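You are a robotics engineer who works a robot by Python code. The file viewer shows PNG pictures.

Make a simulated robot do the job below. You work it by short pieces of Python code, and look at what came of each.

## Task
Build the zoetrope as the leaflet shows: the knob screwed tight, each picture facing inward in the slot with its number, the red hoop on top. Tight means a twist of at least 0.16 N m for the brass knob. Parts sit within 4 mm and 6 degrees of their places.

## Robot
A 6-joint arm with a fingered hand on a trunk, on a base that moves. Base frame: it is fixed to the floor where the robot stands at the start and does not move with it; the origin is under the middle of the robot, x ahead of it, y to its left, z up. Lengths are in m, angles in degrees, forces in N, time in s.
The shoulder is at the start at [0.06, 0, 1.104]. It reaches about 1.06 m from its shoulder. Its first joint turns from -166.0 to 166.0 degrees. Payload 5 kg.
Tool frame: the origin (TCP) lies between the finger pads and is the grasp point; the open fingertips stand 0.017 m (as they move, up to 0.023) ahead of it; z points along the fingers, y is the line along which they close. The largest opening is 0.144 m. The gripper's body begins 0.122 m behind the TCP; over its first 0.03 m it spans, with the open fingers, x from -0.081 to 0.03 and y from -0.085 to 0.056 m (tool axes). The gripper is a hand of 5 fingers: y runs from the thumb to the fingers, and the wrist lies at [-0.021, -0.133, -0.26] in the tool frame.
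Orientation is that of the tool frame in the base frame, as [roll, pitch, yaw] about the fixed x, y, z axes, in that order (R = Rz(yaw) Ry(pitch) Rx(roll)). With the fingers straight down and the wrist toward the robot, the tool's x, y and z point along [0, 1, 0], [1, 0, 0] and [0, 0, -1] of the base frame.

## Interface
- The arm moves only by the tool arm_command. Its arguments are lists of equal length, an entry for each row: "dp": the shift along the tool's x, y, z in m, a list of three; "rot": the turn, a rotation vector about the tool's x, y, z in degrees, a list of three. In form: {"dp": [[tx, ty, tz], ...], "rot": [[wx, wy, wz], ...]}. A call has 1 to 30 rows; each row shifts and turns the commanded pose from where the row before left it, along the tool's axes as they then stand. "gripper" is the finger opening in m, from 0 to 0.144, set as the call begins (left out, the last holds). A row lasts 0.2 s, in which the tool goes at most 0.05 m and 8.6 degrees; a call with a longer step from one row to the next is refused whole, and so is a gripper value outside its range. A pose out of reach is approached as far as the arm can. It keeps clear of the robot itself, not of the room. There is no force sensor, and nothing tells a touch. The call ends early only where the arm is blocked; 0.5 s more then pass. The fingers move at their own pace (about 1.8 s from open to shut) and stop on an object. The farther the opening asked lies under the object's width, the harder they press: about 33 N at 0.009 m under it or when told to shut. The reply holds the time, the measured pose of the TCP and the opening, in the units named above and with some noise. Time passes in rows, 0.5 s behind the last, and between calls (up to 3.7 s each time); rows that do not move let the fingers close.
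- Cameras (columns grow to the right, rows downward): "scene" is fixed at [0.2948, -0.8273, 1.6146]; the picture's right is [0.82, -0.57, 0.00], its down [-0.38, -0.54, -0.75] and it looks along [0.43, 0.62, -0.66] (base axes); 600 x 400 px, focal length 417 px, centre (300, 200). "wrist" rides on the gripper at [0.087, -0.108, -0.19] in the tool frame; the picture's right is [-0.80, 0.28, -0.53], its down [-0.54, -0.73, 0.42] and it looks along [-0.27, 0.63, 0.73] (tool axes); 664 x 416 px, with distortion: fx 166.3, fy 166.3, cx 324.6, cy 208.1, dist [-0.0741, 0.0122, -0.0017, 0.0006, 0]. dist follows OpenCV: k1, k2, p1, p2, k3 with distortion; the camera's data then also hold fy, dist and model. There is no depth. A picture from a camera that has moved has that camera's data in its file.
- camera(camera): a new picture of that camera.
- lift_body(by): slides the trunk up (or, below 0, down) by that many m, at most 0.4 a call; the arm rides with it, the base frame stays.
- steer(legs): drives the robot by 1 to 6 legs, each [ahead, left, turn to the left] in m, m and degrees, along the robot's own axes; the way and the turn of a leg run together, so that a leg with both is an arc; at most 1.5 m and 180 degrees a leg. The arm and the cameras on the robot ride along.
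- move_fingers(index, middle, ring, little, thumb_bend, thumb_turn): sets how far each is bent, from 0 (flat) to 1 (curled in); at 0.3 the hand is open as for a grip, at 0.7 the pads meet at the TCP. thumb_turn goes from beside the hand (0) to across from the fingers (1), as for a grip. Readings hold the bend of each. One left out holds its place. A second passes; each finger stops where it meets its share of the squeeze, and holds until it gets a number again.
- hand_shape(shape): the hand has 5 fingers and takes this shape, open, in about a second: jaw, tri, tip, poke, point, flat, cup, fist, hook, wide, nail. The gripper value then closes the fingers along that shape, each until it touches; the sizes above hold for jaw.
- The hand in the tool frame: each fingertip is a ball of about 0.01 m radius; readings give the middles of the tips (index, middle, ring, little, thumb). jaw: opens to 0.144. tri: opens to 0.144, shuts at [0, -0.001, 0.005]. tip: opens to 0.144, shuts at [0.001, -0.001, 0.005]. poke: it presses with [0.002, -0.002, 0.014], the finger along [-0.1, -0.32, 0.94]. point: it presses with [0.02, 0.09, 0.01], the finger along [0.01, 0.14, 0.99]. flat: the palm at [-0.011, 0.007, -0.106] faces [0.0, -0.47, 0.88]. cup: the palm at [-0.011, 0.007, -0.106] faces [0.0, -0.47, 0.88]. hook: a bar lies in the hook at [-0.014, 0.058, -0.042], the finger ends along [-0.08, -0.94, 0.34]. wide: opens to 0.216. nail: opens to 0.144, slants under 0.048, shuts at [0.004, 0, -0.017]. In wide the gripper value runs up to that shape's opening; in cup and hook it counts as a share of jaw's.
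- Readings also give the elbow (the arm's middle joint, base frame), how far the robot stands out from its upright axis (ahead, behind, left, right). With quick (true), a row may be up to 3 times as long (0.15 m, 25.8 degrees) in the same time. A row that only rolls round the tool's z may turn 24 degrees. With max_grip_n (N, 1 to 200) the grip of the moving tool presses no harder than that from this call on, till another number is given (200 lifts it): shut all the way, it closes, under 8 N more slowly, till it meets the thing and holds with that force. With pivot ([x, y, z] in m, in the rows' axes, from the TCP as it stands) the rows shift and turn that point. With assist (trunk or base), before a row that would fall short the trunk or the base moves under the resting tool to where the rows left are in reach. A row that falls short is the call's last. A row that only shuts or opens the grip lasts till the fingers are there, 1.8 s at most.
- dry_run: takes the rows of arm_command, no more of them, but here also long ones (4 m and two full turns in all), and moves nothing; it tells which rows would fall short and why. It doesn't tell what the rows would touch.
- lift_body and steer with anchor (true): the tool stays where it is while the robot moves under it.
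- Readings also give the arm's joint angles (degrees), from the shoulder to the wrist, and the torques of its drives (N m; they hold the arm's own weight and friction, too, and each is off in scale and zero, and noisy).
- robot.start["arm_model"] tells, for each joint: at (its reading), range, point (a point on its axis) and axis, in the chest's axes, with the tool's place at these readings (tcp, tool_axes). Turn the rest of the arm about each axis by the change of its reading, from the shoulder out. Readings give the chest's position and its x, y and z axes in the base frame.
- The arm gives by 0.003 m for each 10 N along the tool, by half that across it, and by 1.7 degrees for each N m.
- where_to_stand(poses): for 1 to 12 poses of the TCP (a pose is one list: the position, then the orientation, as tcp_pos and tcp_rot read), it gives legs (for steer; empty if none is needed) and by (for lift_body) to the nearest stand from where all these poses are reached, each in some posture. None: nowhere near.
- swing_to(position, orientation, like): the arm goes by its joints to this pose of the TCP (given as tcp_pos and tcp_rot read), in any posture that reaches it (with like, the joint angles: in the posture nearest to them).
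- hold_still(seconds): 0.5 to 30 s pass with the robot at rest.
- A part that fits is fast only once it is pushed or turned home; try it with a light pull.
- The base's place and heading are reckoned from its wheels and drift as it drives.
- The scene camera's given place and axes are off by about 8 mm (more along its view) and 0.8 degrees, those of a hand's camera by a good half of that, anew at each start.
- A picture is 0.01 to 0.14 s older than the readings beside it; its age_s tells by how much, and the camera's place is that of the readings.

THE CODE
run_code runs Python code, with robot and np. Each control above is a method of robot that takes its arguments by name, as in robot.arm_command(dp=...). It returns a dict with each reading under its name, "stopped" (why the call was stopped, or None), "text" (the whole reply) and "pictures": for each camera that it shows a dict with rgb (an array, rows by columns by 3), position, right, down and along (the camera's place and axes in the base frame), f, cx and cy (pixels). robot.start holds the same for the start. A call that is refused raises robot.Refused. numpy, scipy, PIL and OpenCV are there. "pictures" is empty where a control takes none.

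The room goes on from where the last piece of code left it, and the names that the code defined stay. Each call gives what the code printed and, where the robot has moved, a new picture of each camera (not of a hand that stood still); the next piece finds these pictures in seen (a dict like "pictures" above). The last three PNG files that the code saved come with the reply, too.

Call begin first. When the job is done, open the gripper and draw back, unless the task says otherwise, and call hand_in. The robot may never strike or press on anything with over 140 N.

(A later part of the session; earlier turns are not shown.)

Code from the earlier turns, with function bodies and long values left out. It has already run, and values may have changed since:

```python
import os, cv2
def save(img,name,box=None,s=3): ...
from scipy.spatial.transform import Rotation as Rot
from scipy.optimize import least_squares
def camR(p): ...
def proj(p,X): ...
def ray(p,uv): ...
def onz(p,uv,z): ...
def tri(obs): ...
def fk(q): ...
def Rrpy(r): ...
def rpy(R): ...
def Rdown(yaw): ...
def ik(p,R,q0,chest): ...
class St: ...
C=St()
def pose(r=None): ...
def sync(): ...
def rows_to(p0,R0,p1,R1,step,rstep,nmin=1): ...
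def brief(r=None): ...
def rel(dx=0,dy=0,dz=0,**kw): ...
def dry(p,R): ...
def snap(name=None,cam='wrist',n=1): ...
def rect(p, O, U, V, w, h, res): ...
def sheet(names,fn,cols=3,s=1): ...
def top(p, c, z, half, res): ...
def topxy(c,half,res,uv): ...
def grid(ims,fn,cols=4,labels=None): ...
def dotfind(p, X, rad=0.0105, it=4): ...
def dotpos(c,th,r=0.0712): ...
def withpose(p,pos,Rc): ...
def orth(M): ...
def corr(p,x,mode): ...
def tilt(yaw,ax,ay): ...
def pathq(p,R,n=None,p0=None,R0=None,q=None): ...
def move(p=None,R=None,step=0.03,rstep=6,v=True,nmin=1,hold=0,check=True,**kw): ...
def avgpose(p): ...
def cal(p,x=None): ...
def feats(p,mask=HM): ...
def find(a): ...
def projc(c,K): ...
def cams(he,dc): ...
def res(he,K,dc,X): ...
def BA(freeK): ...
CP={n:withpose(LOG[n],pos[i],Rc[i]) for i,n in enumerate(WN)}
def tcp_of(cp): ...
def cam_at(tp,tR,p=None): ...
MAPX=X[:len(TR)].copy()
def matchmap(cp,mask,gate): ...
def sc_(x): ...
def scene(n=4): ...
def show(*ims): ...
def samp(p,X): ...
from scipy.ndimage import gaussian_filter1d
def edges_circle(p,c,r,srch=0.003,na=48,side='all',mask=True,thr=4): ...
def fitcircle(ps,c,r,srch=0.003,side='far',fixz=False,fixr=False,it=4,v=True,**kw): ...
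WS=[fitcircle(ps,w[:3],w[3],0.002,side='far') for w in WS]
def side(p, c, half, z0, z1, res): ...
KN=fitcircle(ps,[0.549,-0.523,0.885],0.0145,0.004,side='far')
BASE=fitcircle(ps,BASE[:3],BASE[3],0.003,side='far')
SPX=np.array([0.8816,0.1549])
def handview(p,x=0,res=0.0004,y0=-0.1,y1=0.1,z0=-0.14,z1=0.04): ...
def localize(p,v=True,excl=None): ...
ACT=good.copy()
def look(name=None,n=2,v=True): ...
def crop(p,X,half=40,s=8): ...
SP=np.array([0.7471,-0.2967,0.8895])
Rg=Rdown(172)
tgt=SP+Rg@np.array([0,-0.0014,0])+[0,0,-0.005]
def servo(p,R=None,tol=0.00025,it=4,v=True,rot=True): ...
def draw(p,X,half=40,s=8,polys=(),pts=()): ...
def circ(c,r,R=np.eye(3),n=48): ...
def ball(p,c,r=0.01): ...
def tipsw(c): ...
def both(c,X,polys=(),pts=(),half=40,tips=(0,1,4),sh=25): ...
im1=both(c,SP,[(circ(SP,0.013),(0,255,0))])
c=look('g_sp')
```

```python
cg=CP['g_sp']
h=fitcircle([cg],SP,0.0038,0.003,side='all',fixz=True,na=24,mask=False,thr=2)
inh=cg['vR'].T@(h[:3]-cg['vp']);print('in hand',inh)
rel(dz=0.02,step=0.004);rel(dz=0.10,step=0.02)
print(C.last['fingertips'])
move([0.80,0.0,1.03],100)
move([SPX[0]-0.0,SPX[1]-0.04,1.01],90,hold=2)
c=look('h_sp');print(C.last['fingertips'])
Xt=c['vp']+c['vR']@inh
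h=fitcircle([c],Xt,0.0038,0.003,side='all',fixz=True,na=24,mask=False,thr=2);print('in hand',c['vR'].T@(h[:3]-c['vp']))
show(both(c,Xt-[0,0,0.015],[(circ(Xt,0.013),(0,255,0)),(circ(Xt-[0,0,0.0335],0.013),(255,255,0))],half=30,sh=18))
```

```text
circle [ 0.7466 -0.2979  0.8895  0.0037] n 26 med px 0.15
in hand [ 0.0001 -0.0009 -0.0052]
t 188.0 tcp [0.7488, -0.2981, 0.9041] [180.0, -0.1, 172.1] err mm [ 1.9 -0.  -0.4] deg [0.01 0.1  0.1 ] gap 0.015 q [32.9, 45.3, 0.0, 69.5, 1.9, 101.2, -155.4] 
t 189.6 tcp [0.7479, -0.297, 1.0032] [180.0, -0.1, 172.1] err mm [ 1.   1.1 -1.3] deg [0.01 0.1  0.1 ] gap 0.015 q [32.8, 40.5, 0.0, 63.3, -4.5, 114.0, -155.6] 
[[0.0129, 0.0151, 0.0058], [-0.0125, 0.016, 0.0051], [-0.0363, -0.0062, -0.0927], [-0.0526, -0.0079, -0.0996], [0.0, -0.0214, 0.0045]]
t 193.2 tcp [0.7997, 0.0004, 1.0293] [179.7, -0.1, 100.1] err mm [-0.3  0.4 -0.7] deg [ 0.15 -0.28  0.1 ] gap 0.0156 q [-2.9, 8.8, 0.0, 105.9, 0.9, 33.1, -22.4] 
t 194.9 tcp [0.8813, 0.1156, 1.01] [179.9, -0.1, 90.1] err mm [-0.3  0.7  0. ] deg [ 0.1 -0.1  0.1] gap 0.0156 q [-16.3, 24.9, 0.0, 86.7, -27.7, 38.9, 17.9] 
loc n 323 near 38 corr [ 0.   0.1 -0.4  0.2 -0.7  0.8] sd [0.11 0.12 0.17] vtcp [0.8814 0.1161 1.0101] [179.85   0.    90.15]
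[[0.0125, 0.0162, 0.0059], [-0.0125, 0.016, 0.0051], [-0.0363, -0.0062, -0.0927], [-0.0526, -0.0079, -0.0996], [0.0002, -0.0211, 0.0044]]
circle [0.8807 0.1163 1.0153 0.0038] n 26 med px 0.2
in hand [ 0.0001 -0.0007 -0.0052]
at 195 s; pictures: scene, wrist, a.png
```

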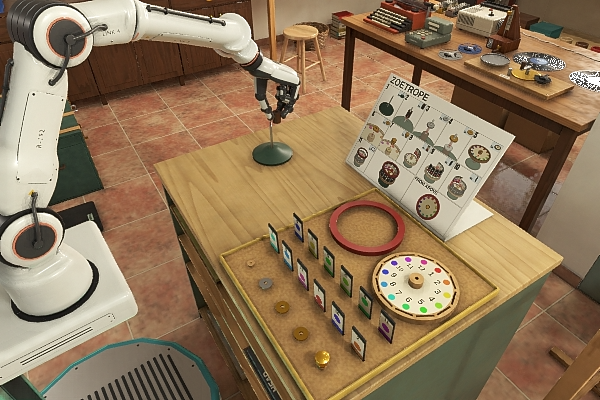

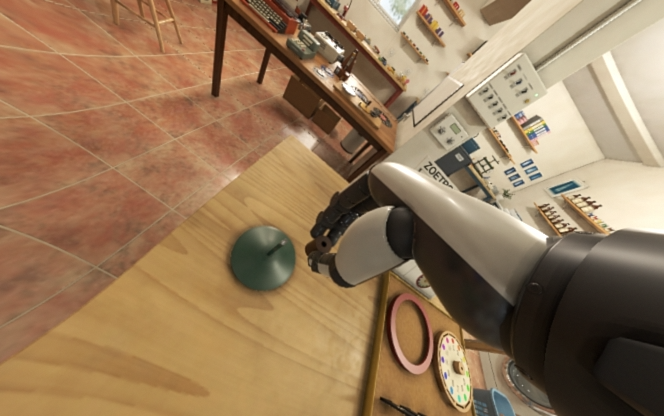

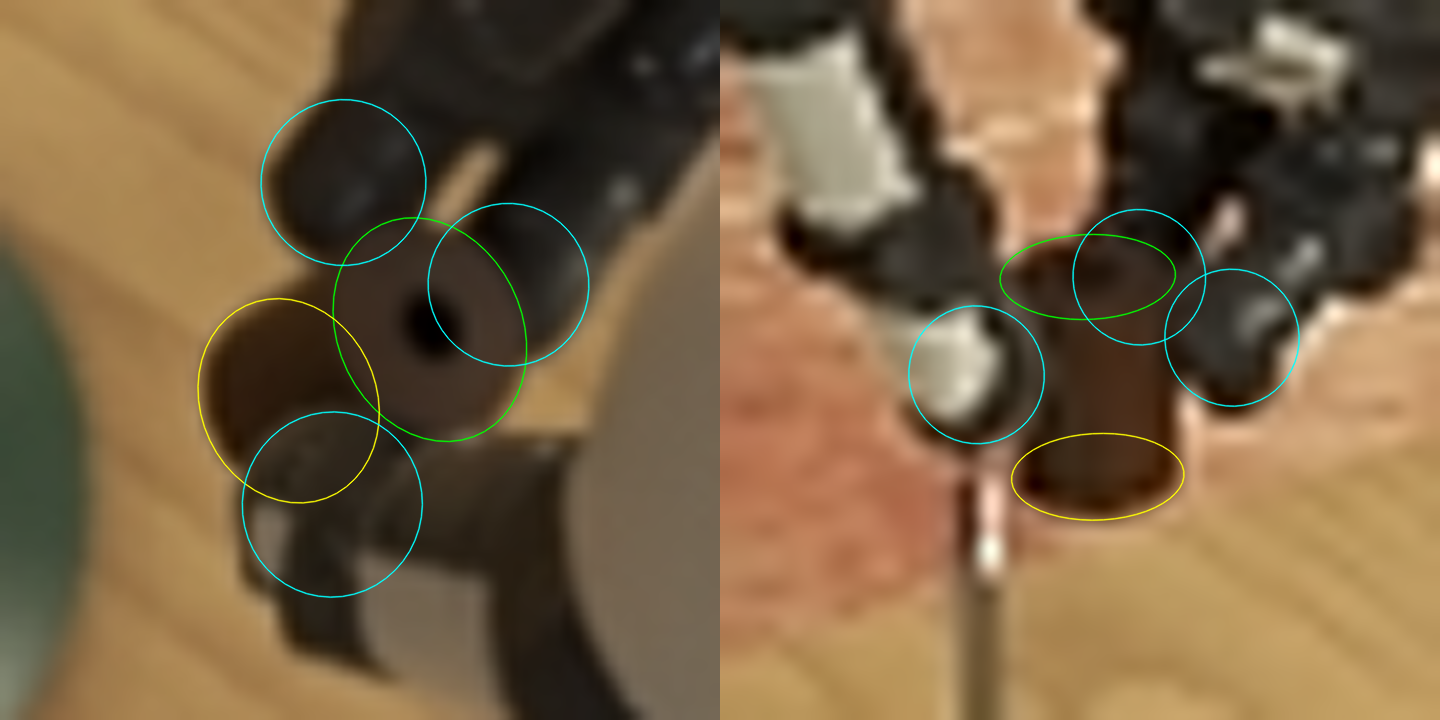

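```python
def spindle_fit(ps,z0,z1,c0):
    A=[];b=[];ws=[]
    for p in ps:
        d=np.array(c0[:2])-p['position'][:2];d/=np.linalg.norm(d);U=np.array([d[1],-d[0]])
        im=side(p,c0,0.008,z0,z1,0.0001).astype(float).mean(0)
        g=np.linalg.norm(gaussian_filter1d(im,3,axis=0,order=1),axis=1)
        l=30+g[30:60].argmax();r_=100+g[100:130].argmax()
        off=((l+r_)/2-80)*0.0001;A.append(U);b.append(off);ws.append((r_-l)*0.1)
    A=np.array(A);b=np.array(b);s=least_squares(lambda x:(A@x-b)*1000,[0,0],loss='soft_l1',f_scale=0.2)
    print('z',z0,z1,'xy',c0[:2]+s.x,'res',s.fun.round(2),'w',np.round(ws,1));return c0[:2]+s.x
ps=[CP[n] for n in ['s0','s3','s7','s8','s9','s10','h_sp','s4']]
for z0,z1 in [(0.885,0.9),(0.905,0.92),(0.925,0.94),(0.948,0.956)]: spindle_fit(ps,z0,z1,SPX)
b=fitcircle([c],BASE[:3],0.066,0.003,side='far',fixz=True,fixr=True)
Xb=Xt-[0,0,0.0335]
def edgefit(ps,c,r,sel,srch=0.002,v=True):
    # fit xy of a circle (z, r known) from edge points whose direction angle is in sel[i]=(a0,a1) deg
    x=np.array(c[:2],float)
    for it in range(3):
        Ps=[]
        for p,(a0,a1) in zip(ps,sel):
            u=edges_circle(p,np.r_[x,c[2]],r,srch,na=72,mask=False,thr=2);P=onz(p,u,c[2])[:,:2]
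            a=np.degrees(np.arctan2(*(P-x).T[::-1]));Ps.append(P[(a-a0)%360<(a1-a0)%360])
        P=np.vstack(Ps);s=least_squares(lambda x:(np.linalg.norm(P-x,axis=1)-r)*1000,x,loss='soft_l1',f_scale=0.2,x_scale=0.001);x=s.x
    if v: print('edgefit d mm',((x-c[:2])*1000).round(2),len(P),s.fun.round(1))
    return x
edgefit([c],Xb,0.013,[(10,150)]);edgefit([C.s],Xb,0.013,[(170,320)])
edgefit([c,C.s],Xb,0.013,[(10,150),(170,320)])
```

```text
z 0.885 0.9 xy [0.8813 0.1549] res [-0.44 -0.18  0.23 -0.26  0.62 -0.03 -0.01  0.09] w [7.6 7.7 7.1 7.2 7.  9.6 7.4 8.6]
z 0.905 0.92 xy [0.8812 0.1549] res [-0.6  -0.26  0.08 -0.15  0.45  0.15  0.04 -0.02] w [7.6 7.2 7.  7.5 6.7 8.1 7.5 8.7]
z 0.925 0.94 xy [0.8812 0.1549] res [-0.57 -0.24  0.08 -0.13  0.18  0.13  0.05  0.02] w [7.6 7.3 7.6 6.7 7.4 7.8 7.5 7.9]
z 0.948 0.956 xy [0.8816 0.155 ] res [-0.83  0.51 -0.27  0.    0.57  0.67 -0.07 -0.33] w [5.6 5.3 7.3 7.5 5.4 5.6 4.1 7.6]
circle [0.8822 0.1555 0.8492 0.066 ] n 27 med px 0.3
edgefit d mm [ 0.96 -0.85] 29 [ 1.2  0.8  1.6  1.6  0.3  0.3  0.3 -0.8 -0.5 -0.1 -0.8 -0.6 -0.3 -0.8  0.  -0.6  0.3  0.3 -0.1 -0.   0.  -0.2  0.2  0.   0.4  0.7  0.9  0.   0.3]
edgefit d mm [0.04 0.92] 30 [ 1.8 -1.4 -0.5  0.2  0.2 -0.5  0.8  0.5 -1.6 -1.4  0.1 -0.2  0.9  0.8  1.2 -0.8 -1.1 -0.3 -0.4  0.1  0.6 -0.1  0.3  0.7  0.3 -0.4 -0.7 -1.   0.   0.5]
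edgefit d mm [ 0.93 -0.29] 58 [ 0.9  1.7  1.7  1.6  0.   0.   0.1 -1.2 -1.  -0.5 -1.5 -1.  -0.7 -1.3 -0.6 -1.1 -0.1 -0.6 -0.2 -0.7 -0.7 -0.3 -0.5  0.1 -0.1 -0.1  0.3 -0.1  0.2 -0.4  0.4
 -0.1 -0.1 -0.1  0.6  1.2 -1.5  0.  -0.5 -0.7 -0.8  0.1  0.2  0.2  0.4 -1.  -1.7 -1.1 -0.7 -1.4 -1.  -1.7 -1.3 -1.5 -1.6 -1.6 -1.5 -1.4]
at 195 s; pictures: none, as the robot has not moved
```

```python
SPX=np.array([0.8814,0.1549])
move([SPX[0]+0.0007,SPX[1],1.004],90,hold=2)
def vis():
    c=look(n=1,v=False);return c
p0=C.p.copy();c=vis();v0=c['vp'].copy()
for d in [(0,0,0)]*2+[(0,0.4,0)]*5+[(0,-0.4,0)]*6+[(0.4,0,0)]*4+[(-0.4,0,0)]*5:
    move(C.p+np.array(d)/1000,v=False,hold=2);c=vis()
    print(((C.p-p0)*1000).round(1),((c['vp']-p0)*1000).round(2),((pose()[0]-p0)*1000).round(1),rpy(c['vR']).round(2),C.last['joint angles'])
```

```text
t 195.8 tcp [0.8789, 0.1556, 1.0027] [179.9, -0.1, 90.1] err mm [-3.2  0.7 -1.3] deg [ 0.1 -0.1  0.1] gap 0.0156 q [-20.1, 27.0, 0.0, 84.6, -31.7, 40.3, 23.5] 
[0. 0. 0.] [-2.27  0.64 -0.98] [-3.1  0.7 -1.4] [179.78  -0.03  90.19] [-20.0, 26.9, 0.0, 84.7, -31.5, 40.2, 23.4]
[0. 0. 0.] [-2.22  0.81 -0.96] [-3.1  0.7 -1.4] [179.79  -0.02  90.18] [-20.0, 26.9, 0.0, 84.7, -31.5, 40.2, 23.4]
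[0.  0.4 0. ] [-2.59  1.85 -1.1 ] [-2.6  2.4 -2. ] [179.78  -0.02  90.18] [-20.1, 26.9, 0.0, 84.7, -31.6, 40.2, 23.6]
[0.  0.8 0. ] [-1.65  2.17 -0.6 ] [-2.   2.1 -1.3] [179.81  -0.02  90.19] [-20.1, 27.1, 0.0, 84.4, -31.6, 40.3, 23.4]
[0.  1.2 0. ] [-1.1   2.48 -1.17] [-1.5  2.3 -1.5] [179.8   -0.03  90.18] [-20.1, 27.2, 0.0, 84.3, -31.6, 40.3, 23.4]
[0.  1.6 0. ] [-0.74  2.24  0.11] [-1.1  2.6  0.3] [179.8   -0.02  90.2 ] [-20.2, 27.2, 0.0, 84.1, -31.6, 40.5, 23.3]
[0. 2. 0.] [-0.22  2.59 -0.53] [-0.6  2.8  0. ] [179.79  -0.02  90.19] [-20.2, 27.3, 0.0, 84.0, -31.6, 40.5, 23.3]
[0.  1.6 0. ] [-0.29  1.64 -0.42] [-0.2  1.5 -0.1] [179.79  -0.03  90.18] [-20.1, 27.3, 0.0, 84.1, -31.5, 40.4, 23.3]
[0.  1.2 0. ] [-0.34  1.78 -0.61] [-0.2  1.5 -0.1] [179.79  -0.03  90.19] [-20.1, 27.3, 0.0, 84.1, -31.5, 40.4, 23.3]
[0.  0.8 0. ] [-0.42  1.65 -0.56] [-0.2  1.5 -0.1] [179.78  -0.03  90.19] [-20.1, 27.3, 0.0, 84.1, -31.5, 40.4, 23.3]
[0.  0.4 0. ] [-0.87  1.16 -1.14] [-1.   1.3 -0.4] [179.79  -0.03  90.19] [-20.0, 27.2, 0.0, 84.4, -31.5, 40.3, 23.3]
[0. 0. 0.] [-0.45  1.29 -1.14] [-0.6  1.5 -0.7] [179.8   -0.02  90.19] [-20.0, 27.3, 0.0, 84.2, -31.5, 40.3, 23.3]
[ 0.  -0.4  0. ] [ 0.05  1.06 -1.78] [ 0.1  2.3 -1.7] [179.8   -0.02  90.19] [-20.0, 27.3, 0.0, 84.2, -31.4, 40.2, 23.3]
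[ 0.4 -0.4  0. ] [-0.09  1.02 -2.02] [ 0.   2.3 -1.7] [179.77  -0.03  90.19] [-20.0, 27.3, 0.0, 84.2, -31.4, 40.2, 23.3]
[ 0.8 -0.4  0. ] [ 0.47  1.28 -1.16] [-0.1  1.9 -2. ] [179.79  -0.02  90.19] [-20.0, 27.4, 0.0, 84.1, -31.4, 40.4, 23.1]
[ 1.2 -0.4  0. ] [ 1.77  0.98 -1.3 ] [ 2.2  1.9 -1.4] [179.79  -0.02  90.18] [-19.9, 27.6, 0.0, 83.8, -31.3, 40.4, 23.0]
[ 1.6 -0.4  0. ] [ 1.65  0.33 -1.29] [ 1.6  0.  -1. ] [179.79  -0.02  90.18] [-19.9, 27.5, 0.0, 83.9, -31.3, 40.3, 23.0]
[ 1.2 -0.4  0. ] [ 0.57  0.17 -0.92] [-0.7  1.3 -0.1] [179.77  -0.02  90.19] [-19.9, 27.3, 0.0, 84.1, -31.3, 40.3, 23.0]
[ 0.8 -0.4  0. ] [ 0.61  0.36 -0.84] [-0.7  1.2 -0.1] [179.79  -0.02  90.19] [-19.9, 27.4, 0.0, 84.1, -31.3, 40.3, 23.0]
[ 0.4 -0.4  0. ] [ 0.64  0.43 -0.86] [-0.7  1.2 -0.1] [179.79  -0.02  90.18] [-19.9, 27.4, 0.0, 84.1, -31.3, 40.3, 23.0]
[ 0.  -0.4  0. ] [-0.21  0.08 -1.08] [-0.3 -0.1 -0.6] [179.77  -0.03  90.19] [-19.9, 27.2, 0.0, 84.3, -31.4, 40.2, 23.2]
[-0.4 -0.4  0. ] [-0.33 -0.59 -1.16] [ 0.2 -0.9 -1.3] [179.78  -0.03  90.18] [-19.9, 27.2, 0.0, 84.4, -31.3, 40.1, 23.1]
at 212 s; pictures: scene, wrist
```

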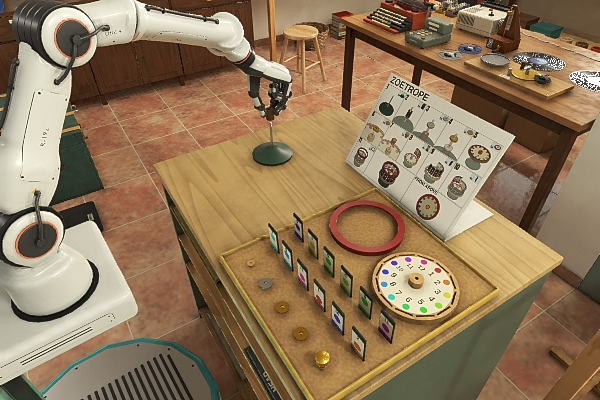

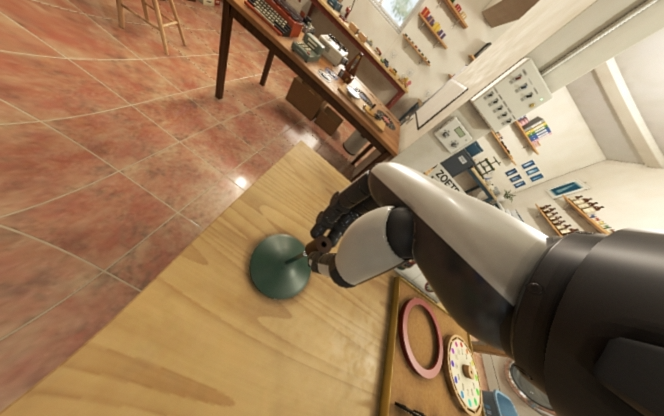

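```python
def align(off,xy,z,tol=0.0004,it=8,v=True,R=None):
    # bring tool-frame point off to (xy,z)
    for k in range(it+1):
        c=look(n=1,v=False);P=c['vp']+c['vR']@off;e=np.r_[xy,z]-P
        er=np.zeros(3) if R is None else Rot.from_matrix(R@c['vR'].T).as_rotvec()
        if v: print('  align err',(e*1000).round(2),np.degrees(er).round(2))
        if (np.linalg.norm(e[:2])<tol and abs(e[2])<0.001 and np.degrees(np.abs(er).max())<0.4) or k==it: return c
        g=1 if np.linalg.norm(e)>0.003 else 0.8
        move(C.p+g*e,Rot.from_rotvec(er*(np.degrees(np.abs(er).max())>=0.4)).as_matrix()@C.R,v=False,hold=1,step=0.005)
def holeinhand(c,inh,r=0.0038):
    Xt=c['vp']+c['vR']@inh
    h=fitcircle([c],Xt,r,0.003,side='all',fixz=True,na=24,mask=False,thr=2,v=False);return c['vR'].T@(h[:3]-c['vp'])
inh=np.array([0.0001,-0.0007,-0.0052]);bot=inh+[0,0,0.0335]
c=align(bot,SPX,0.9645)
ims=[]
def vw(c):
    Xt=c['vp']+c['vR']@inh
    return both(c,Xt-[0,0,0.03],[(circ(Xt,0.013),(0,255,0)),(circ(Xt-[0,0,0.0335],0.013),(255,255,0))],half=30,sh=18,tips=())
ims.append(vw(c))
for k in range(3):
    P=c['vp']+c['vR']@bot;e=SPX-P[:2]
    move(C.p+np.r_[0.7*e,-0.003],v=False,hold=1);c=look(v=False)
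    print('bottom',((c['vp']+c['vR']@bot-np.r_[SPX,0.961])*1000).round(1),'cmd-vis',((C.p-c['vp'])*1000).round(1),'inhand',((holeinhand(c,inh)-inh)*1000).round(1),c['tips'][[0,1,4]].tolist(),C.last['joint torques'])
ims.append(vw(c));show(np.vstack(ims))
```

```text
align err [ 0.19  0.55 -9.69] [0. 0. 0.]
  align err [ 0.54  0.09 -0.8 ] [0. 0. 0.]
  align err [-0.31 -0.28  0.32] [0. 0. 0.]
  align err [ 0.22 -1.05 -0.43] [0. 0. 0.]
  align err [-0.56  0.22 -0.18] [0. 0. 0.]
  align err [-0.37  0.97  0.18] [0. 0. 0.]
  align err [-0.06 -0.03  0.16] [0. 0. 0.]
bottom [ 0.3  0.6 -0.3] cmd-vis [-0.9 -0.4  1.5] inhand [ 0.  -0.3 -0. ] [[0.0133, 0.0151, 0.0057], [-0.0119, 0.0149, 0.0057], [-0.0001, -0.0218, 0.0036]] [-2.19, -32.93, -0.56, -17.02, -0.58, -2.03, 0.19]
bottom [-0.2  0.5 -2.2] cmd-vis [-0.6 -0.7  0.5] inhand [ 0.7 -0.3 -0. ] [[0.0129, 0.0161, 0.0058], [-0.0129, 0.0155, 0.0062], [0.0007, -0.0207, 0.0043]] [-2.5, -32.99, -0.14, -17.35, -0.61, -1.9, 0.11]
bottom [ 0.2  0.5 -5. ] cmd-vis [-0.8 -1.   0.3] inhand [ 0.3 -0.2 -0. ] [[0.0129, 0.0161, 0.0058], [-0.0135, 0.0162, 0.0056], [0.0007, -0.0207, 0.0043]] [-2.44, -33.1, -0.14, -16.9, -0.63, -2.0, 0.16]
at 217 s; pictures: scene, wrist, a.png
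```

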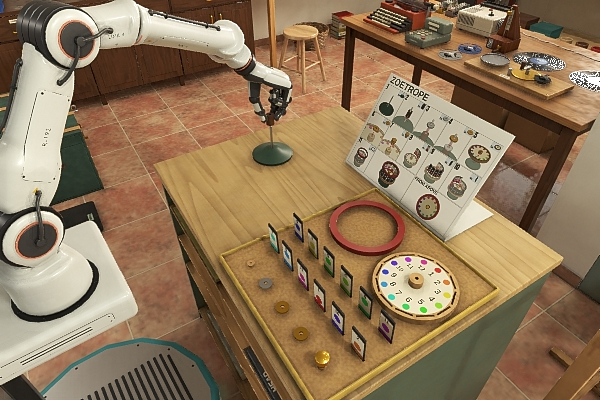

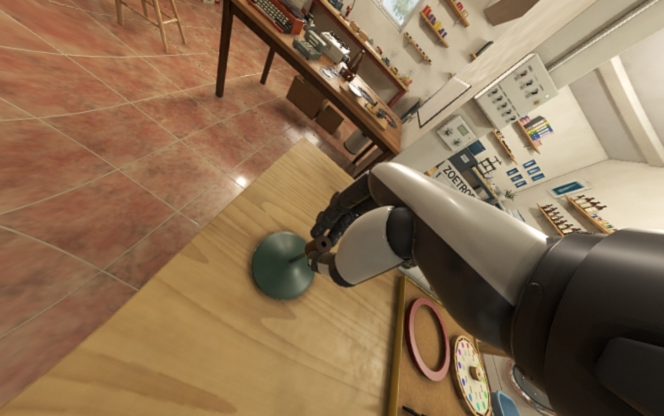

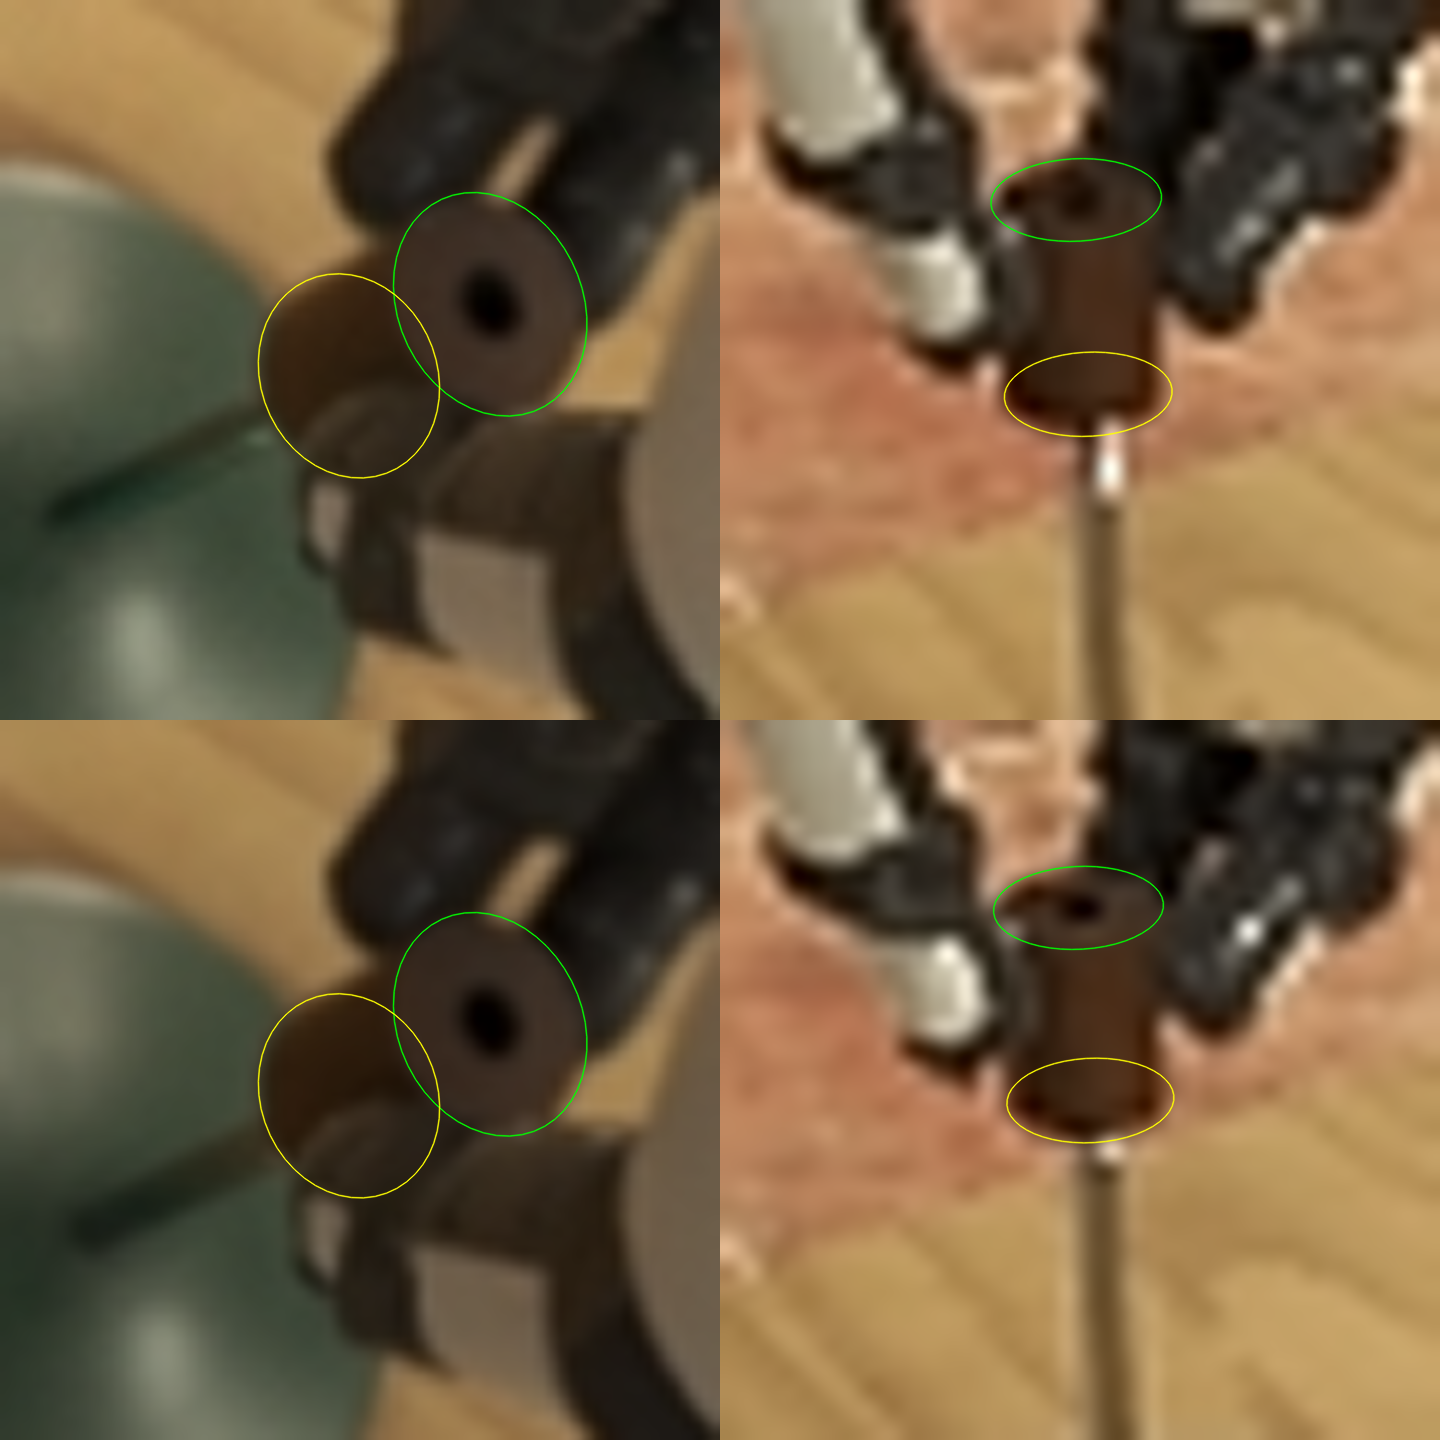

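```python
def descend(off,xy,z_end,step,chk,lim=0.0012,gain=0.6,v=True):
    c=look(n=1,v=False)
    for k in range(60):
        P=c['vp']+c['vR']@off
        if P[2]<z_end+0.0007: break
        dz=-min(step,P[2]-z_end)
        move(C.p+np.r_[gain*(xy-P[:2]),dz],v=False,step=0.003);c=look(n=1,v=False)
        P=c['vp']+c['vR']@off;d=chk(c);lag=C.p-c['vp']
        if v: print('z %.4f'%P[2],'xy',((P[:2]-xy)*1000).round(1),'lag',(lag*1000).round(1),'shift',(d*1000).round(1),'tipz',(c['tips'][[0,1,4],2]*1000).round(1),'T',C.last['joint torques'][1],C.last['joint torques'][3])
        if np.linalg.norm(d)>lim or lag[2]<-0.004: print('BLOCKED?');break
    return c
c=descend(bot,SPX,0.94,0.004,lambda c:holeinhand(c,inh)-inh)
show(vw(c))
```

```text
z 0.9519 xy [ 0.1 -0.7] lag [-0.8 -0.1  0.3] shift [ 0.4 -0.2 -0. ] tipz [5.8 5.6 4.3] T -33.04 -16.85
z 0.9496 xy [-0.5 -0.6] lag [-0.3  0.2 -1.3] shift [ 0.1 -0.3 -0. ] tipz [5.8 5.6 4.3] T -31.29 -16.95
z 0.9444 xy [-0.6  0.2] lag [ 0.1 -0.2 -0.1] shift [ 0.3 -0.  -0. ] tipz [5.8 5.6 4.4] T -31.88 -16.99
z 0.9403 xy [-0.3  1. ] lag [ 0.2 -1.1 -0. ] shift [-0.3  0.3  0. ] tipz [5.8 5.6 3.8] T -32.41 -17.32
at 220 s; pictures: scene, wrist, a.png
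```

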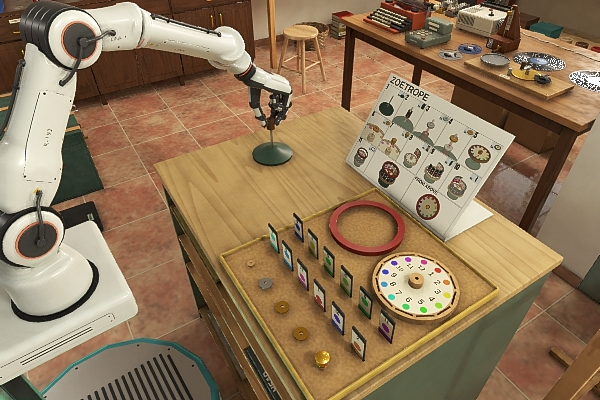

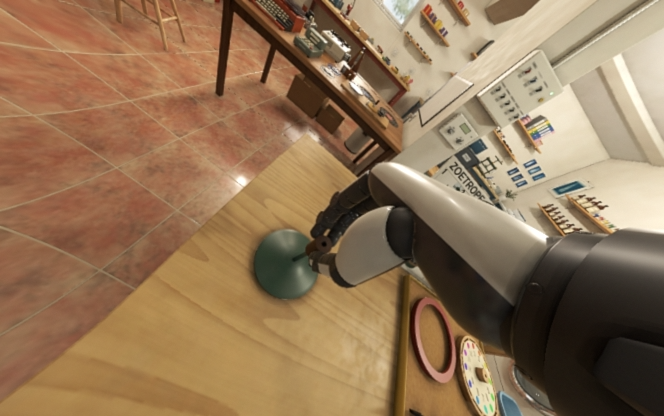

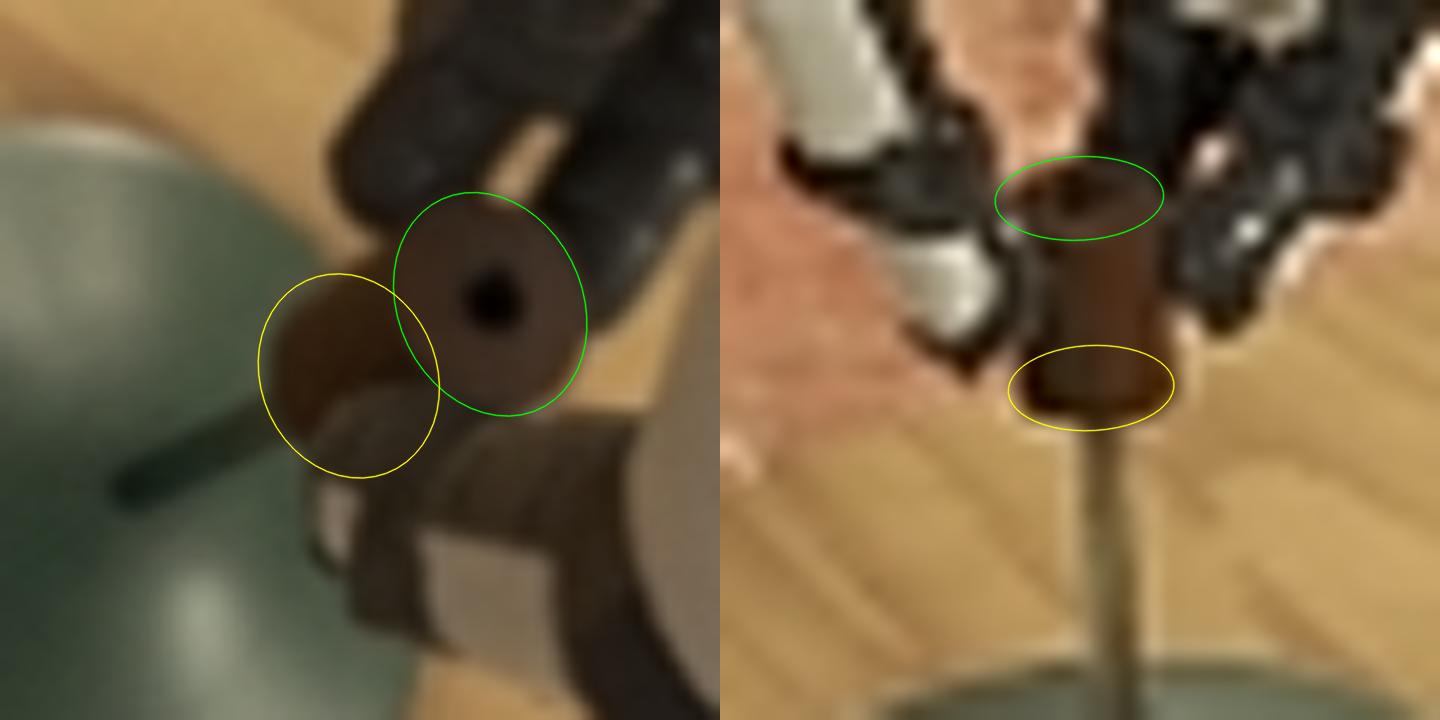

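```python
c=descend(bot,SPX,0.872,0.008,lambda c:np.zeros(3))
im1=vw(c)
move(gripper=0.04,hold=5)
c=look()
SPN=fitcircle([c],np.r_[SPX,0.9],0.013,0.003,side='far',fixr=True,mask=False)
im2=vw(c)
move([C.p[0],C.p[1],1.0],step=0.02)
c=look('a_sp');s=scene(4)
show(np.vstack([im1,im2]),np.hstack([side(p,SPX,0.03,0.84,0.98,0.0002) for p in (c,s)]))
```

```text
z 0.9317 xy [ 0.4 -0.1] lag [-0.4 -0.7  0.5] shift [0. 0. 0.] tipz [5.8 5.6 4. ] T -32.59 -17.32
z 0.9239 xy [-0.4  0. ] lag [ 0.2 -0.8  0.4] shift [0. 0. 0.] tipz [5.8 5.6 4. ] T -32.55 -15.94
z 0.9151 xy [0.1 0.1] lag [-0.1 -0.9  1.1] shift [0. 0. 0.] tipz [5.8 5.6 4. ] T -33.09 -17.22
z 0.9075 xy [-0.1  0. ] lag [ 0.1 -0.9  0.7] shift [0. 0. 0.] tipz [5.5 5.6 4. ] T -33.12 -16.28
z 0.8997 xy [ 0.4 -0.6] lag [-0.4 -0.3  0.6] shift [0. 0. 0.] tipz [5.5 5.6 4. ] T -33.3 -17.26
z 0.8921 xy [-0.5  0.5] lag [ 0.3 -1.   0.2] shift [0. 0. 0.] tipz [5.5 5.6 3.6] T -32.64 -16.17
z 0.8838 xy [-0.3  0.2] lag [ 0.4 -1.   0.5] shift [0. 0. 0.] tipz [5.5 5.6 3.6] T -32.45 -16.69
z 0.8755 xy [ 0.3 -0.3] lag [-0.  -0.6  0.8] shift [0. 0. 0.] tipz [5.5 6.1 4.2] T -33.5 -15.87
z 0.8710 xy [ 0.1 -0.1] lag [-0.  -0.6  1.8] shift [0. 0. 0.] tipz [5.5 6.1 4.2] T -33.45 -16.55
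t 231.4 tcp [0.8827, 0.1545, 0.8992] [179.9, -0.1, 90.2] err mm [ 0.6  0.5 -1.9] deg [ 0.1 -0.1  0.2] gap 0.0385 q [-19.8, 33.7, 0.0, 89.7, -37.1, 27.6, 36.9] 
loc n 205 near 24 corr [-0.7  0.5  0.4 -0.7 -1.6 -0.2] sd [0.13 0.17 0.15] vtcp [0.8823 0.1545 0.8998] [179.79  -0.04  90.19]
circle [0.886  0.1506 0.8941 0.013 ] n 24 med px 0.12
t 232.9 tcp [0.8827, 0.1553, 0.9998] [180.0, -0.1, 90.1] err mm [ 0.6  1.3 -0.2] deg [0.1 0.  0.1] gap 0.0385 q [-19.9, 27.7, 0.0, 84.1, -31.5, 40.1, 23.3] 
loc n 301 near 23 corr [-0.1  0.  -0.2 -0.1 -1.2  0.8] sd [0.13 0.14 0.21] vtcp [0.8829 0.1554 0.9994] [179.91   0.02  90.14]
at 233 s; pictures: scene, wrist, a.png, b.png
```

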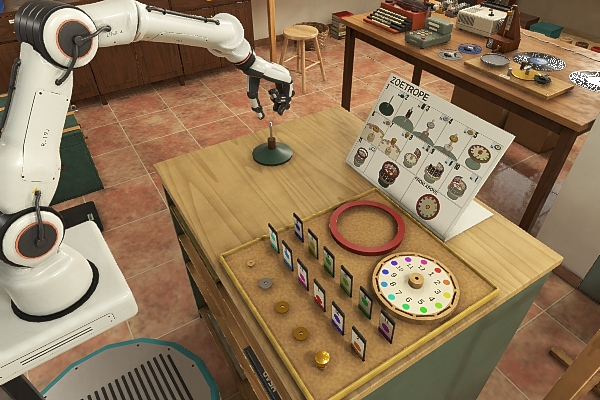

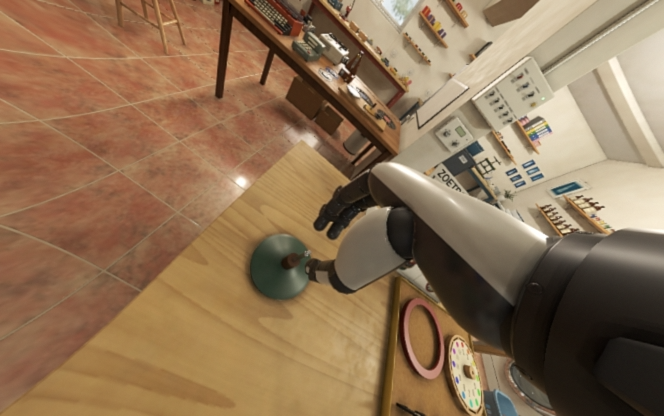

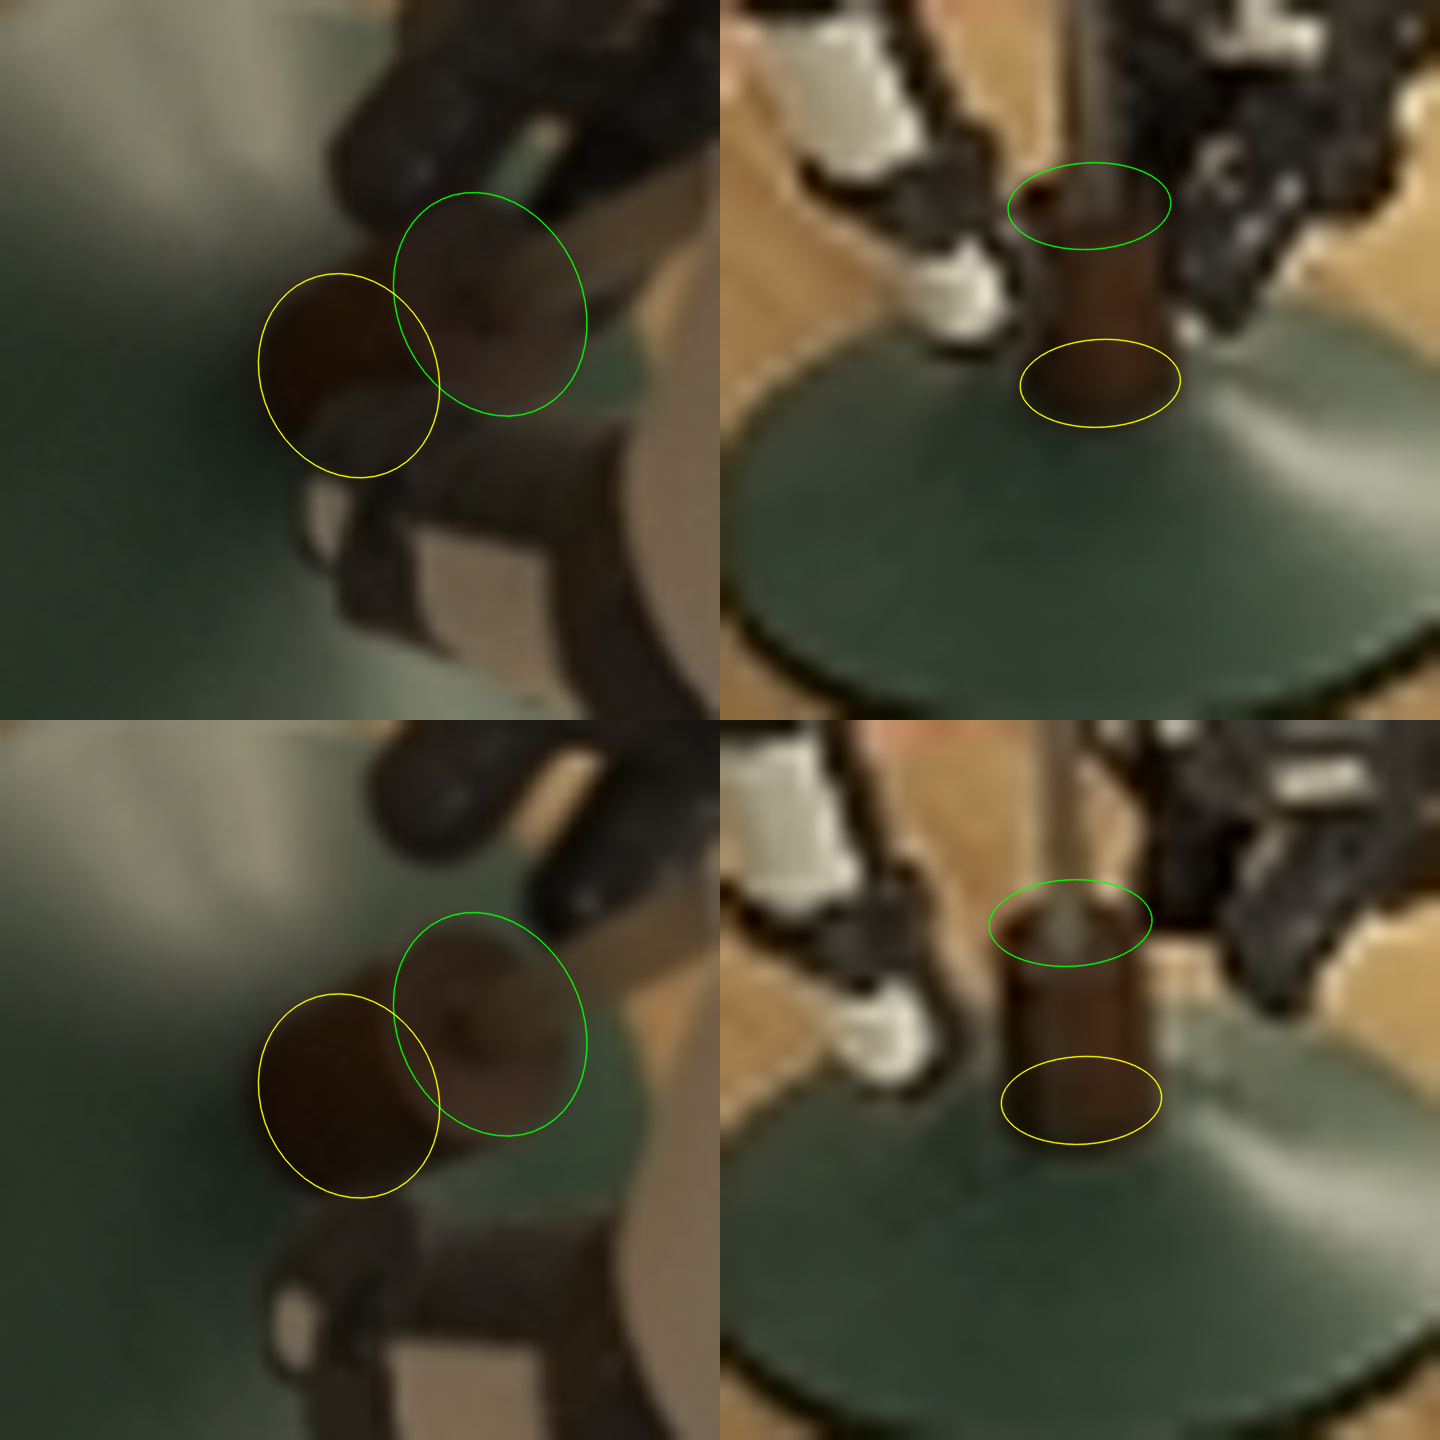

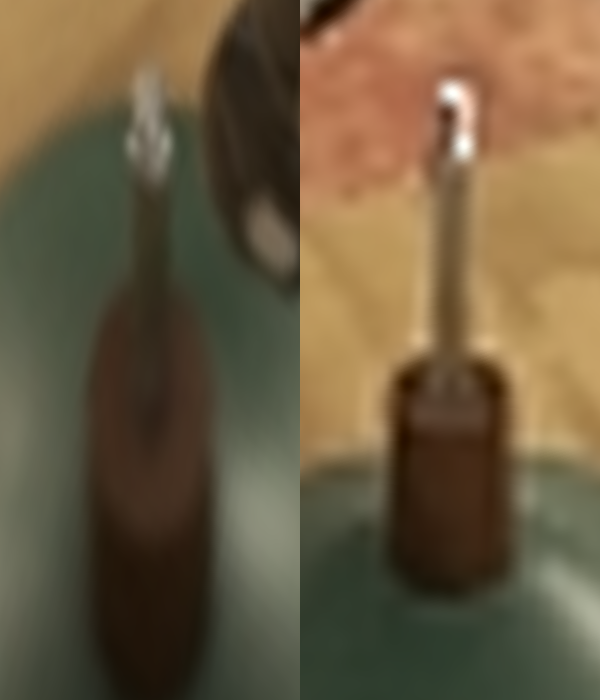

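```python
# features on parts that have moved or will move are dropped from the map
def drop(c,r,z0=0.859):
    global ACT
    ACT=ACT&~((np.linalg.norm(MAPX[:,:2]-c[:2],axis=1)<r)&(MAPX[:,2]>z0)&(MAPX[:,2]<1.0))
for w in WS+[SP,KN]: drop(w,0.022,0.85)
drop(SPX,0.07,0.845)
move([0.75,-0.05,1.03],110)
for w,y in zip(WS+[KN],[165,160,155,145]):
    print(pathq(np.r_[w[:2],0.873],Rdown(y))[-1].round(2))
W=WS[0][:3];Rg=Rdown(165)
tgt=np.r_[W[:2],0.8725]+Rg@np.array([0,0.0,0])
move(tgt+[0,0,0.11],Rg,gripper=0.044)
move(tgt+[0,0,0.02],hold=2)
c=align(np.zeros(3),tgt[:2],tgt[2]+0.012,tol=0.0007,R=Rg)
print(c['tips'])
show(both(c,W,[(circ(W,0.015),(0,255,0))],half=45,sh=36))
```

```text
t 235.4 tcp [0.749, -0.0507, 1.0314] [179.8, 0.1, 110.0] err mm [-1.  -0.7  1.4] deg [-0.03 -0.22  0.  ] gap 0.0385 q [6.0, 2.7, 0.0, 112.8, 18.5, 39.0, -55.7] 
[  44.99   25.52    0.    107.38    9.03   84.44 -162.31    0.  ]
[  51.59   31.15    0.     98.35    5.99   88.93 -163.18    0.  ]
[  57.1    37.91    0.     87.11    3.07   94.16 -163.23    0.  ]
[  62.33   44.56    0.     75.71    3.51   96.65 -158.26    0.  ]
t 238.1 tcp [0.5679, -0.2997, 0.9842] [179.5, 0.2, 165.0] err mm [ 0.2 -1.6  1.7] deg [ 0.43 -0.32  0.  ] gap 0.0422 q [45.1, 16.5, 0.0, 102.6, 1.4, 99.8, -161.3] 
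t 240.2 tcp [0.5657, -0.2978, 0.891] [179.9, -0.1, 165.1] err mm [-2.   0.3 -1.5] deg [0.12 0.07 0.1 ] gap 0.0422 q [45.0, 23.5, 0.0, 107.3, 7.9, 86.7, -162.0] 
  align err [ 1.45 -0.66 -6.06] [-0.18  0.02  0.02]
  align err [-1.38 -0.44 -0.65] [-0.17 -0.02  0.  ]
  align err [-0.77 -0.25 -1.17] [-0.16  0.02  0.01]
  align err [ 0.52  0.71 -0.31] [-0.16  0.03  0.03]
  align err [-1.23  0.09  1.15] [-0.19 -0.    0.01]
  align err [ 1.12 -0.28 -0.09] [-0.14  0.1   0.01]
  align err [-1.24  0.13 -0.86] [-0.17 -0.    0.01]
  align err [ 1.19 -0.77  0.41] [-0.16  0.04  0.03]
  align err [ 0.4   0.3  -0.18] [-0.16  0.04  0.03]
[[ 0.0118  0.0319  0.0063]
 [-0.0132  0.0324  0.0055]
 [-0.0344 -0.0095 -0.0788]
 [-0.0507 -0.0123 -0.0887]
 [-0.0003 -0.0344  0.0037]]
at 245 s; pictures: scene, wrist, a.png
```

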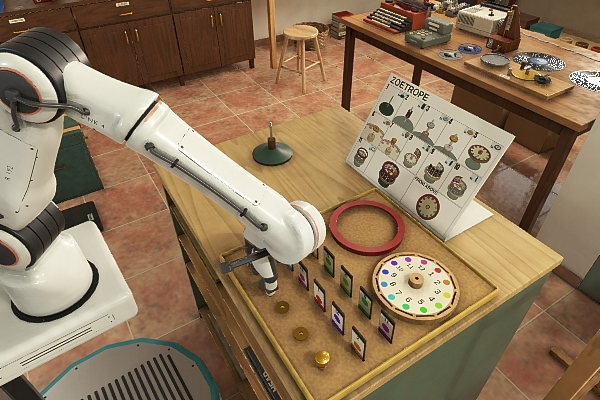

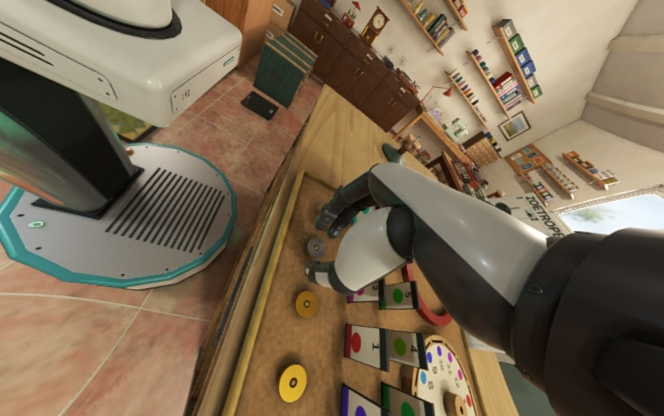

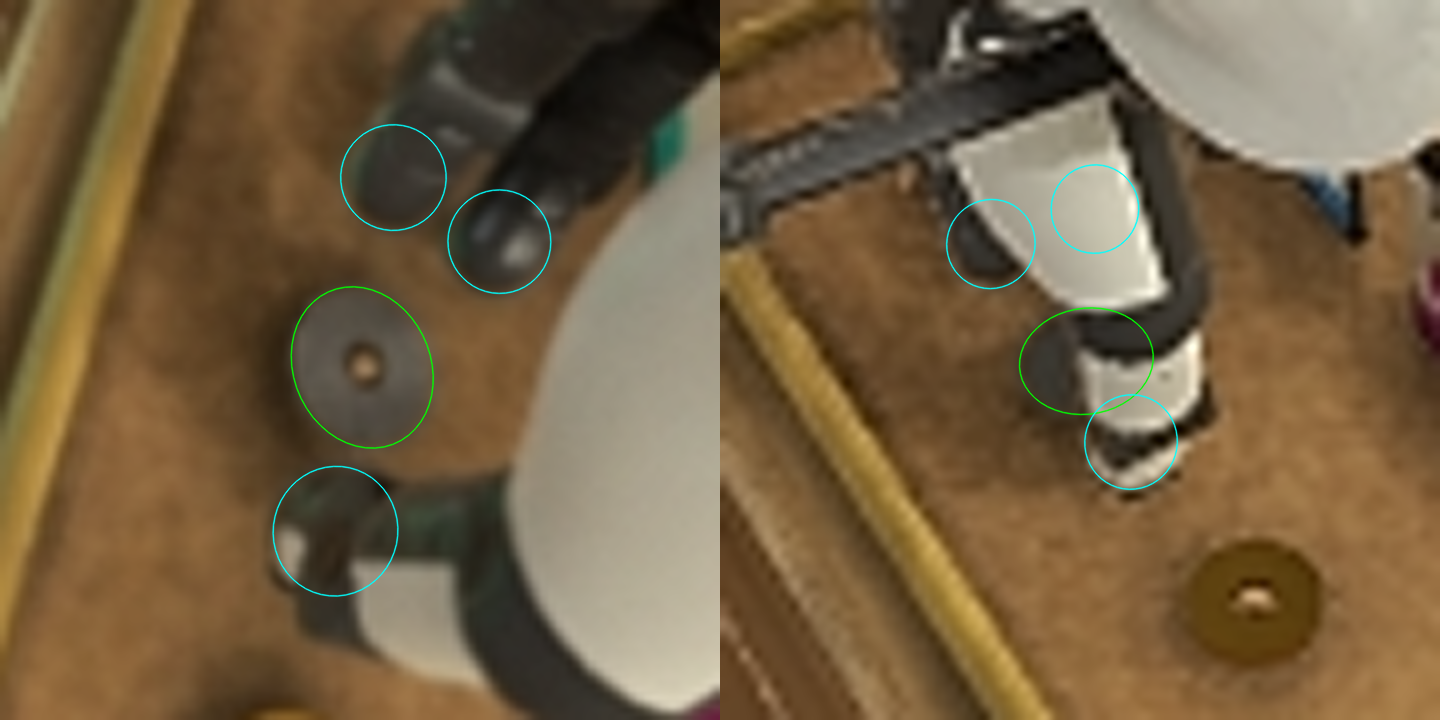

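```python
def align(off,xy,z,tol=0.0004,it=8,v=True,R=None,ztol=0.001,g0=0.6):
    for k in range(it+1):
        c=look(n=1,v=False);P=c['vp']+c['vR']@off;e=np.r_[xy,z]-P
        er=np.zeros(3) if R is None else Rot.from_matrix(R@c['vR'].T).as_rotvec()
        done=(np.linalg.norm(e[:2])<tol and abs(e[2])<ztol and np.degrees(np.abs(er).max())<0.4) or k==it
        if v or done: print('  align',k,'err',(e*1000).round(2),np.degrees(er).round(2))
        if done: return c
        g=np.where(np.abs(e)>0.002,1,g0)
        move(C.p+g*e,Rot.from_rotvec(er*(np.degrees(np.abs(er).max())>=0.4)).as_matrix()@C.R,v=False,hold=1,step=0.005)
c=descend(np.zeros(3),tgt[:2],0.8725,0.004,lambda c:np.zeros(3))
im1=both(c,W,[(circ(W,0.015),(0,255,0))],half=30,sh=18)
move(gripper=0.0,max_grip_n=8,hold=8)
c=look('g_w');print(tipsw(c)[[0,1,4]]-W,c['tips'][[0,1,4]])
show(np.vstack([im1,both(c,W,[(circ(W,0.015),(0,255,0))],half=30,sh=18)]))
```

```text
z 0.8807 xy [0.7 0.4] lag [-0.5 -1.4  0.5] shift [0. 0. 0.] tipz [6.3 5.5 3.7] T -26.02 -11.21
z 0.8769 xy [-0.7  0.9] lag [ 0.4 -2.   0.3] shift [0. 0. 0.] tipz [6.3 5.5 3.7] T -25.73 -11.13
z 0.8741 xy [0.9 0.5] lag [-0.7 -2.2 -0.9] shift [0. 0. 0.] tipz [6.3 5.5 3.7] T -23.95 -10.76
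z 0.8732 xy [ 1.4 -0.2] lag [-1.7 -1.8 -1.6] shift [0. 0. 0.] tipz [6.3 5.5 4. ] T -23.31 -10.35
t 250.4 tcp [0.5683, -0.2982, 0.8734] [179.9, 0.0, 165.0] err mm [1.  1.9 1.8] deg [ 0.1  -0.03  0.  ] gap 0.0185 q [44.9, 25.5, 0.0, 107.3, 9.1, 84.5, -162.3] 
loc n 74 near 8 corr [-0.4 -0.1 -0.5 -0.5 -0.2 -0.7] sd [0.3  0.27 0.31] vtcp [ 0.5686 -0.2987  0.8727] [179.9    0.08 164.95]
[[-0.007   0.0203 -0.0007]
 [ 0.0177  0.0121 -0.0005]
 [-0.0047 -0.022   0.0009]] [[ 0.013   0.0182  0.0055]
 [-0.013   0.0167  0.0053]
 [-0.0002 -0.0221  0.0038]]
at 250 s; pictures: scene, wrist, a.png
```

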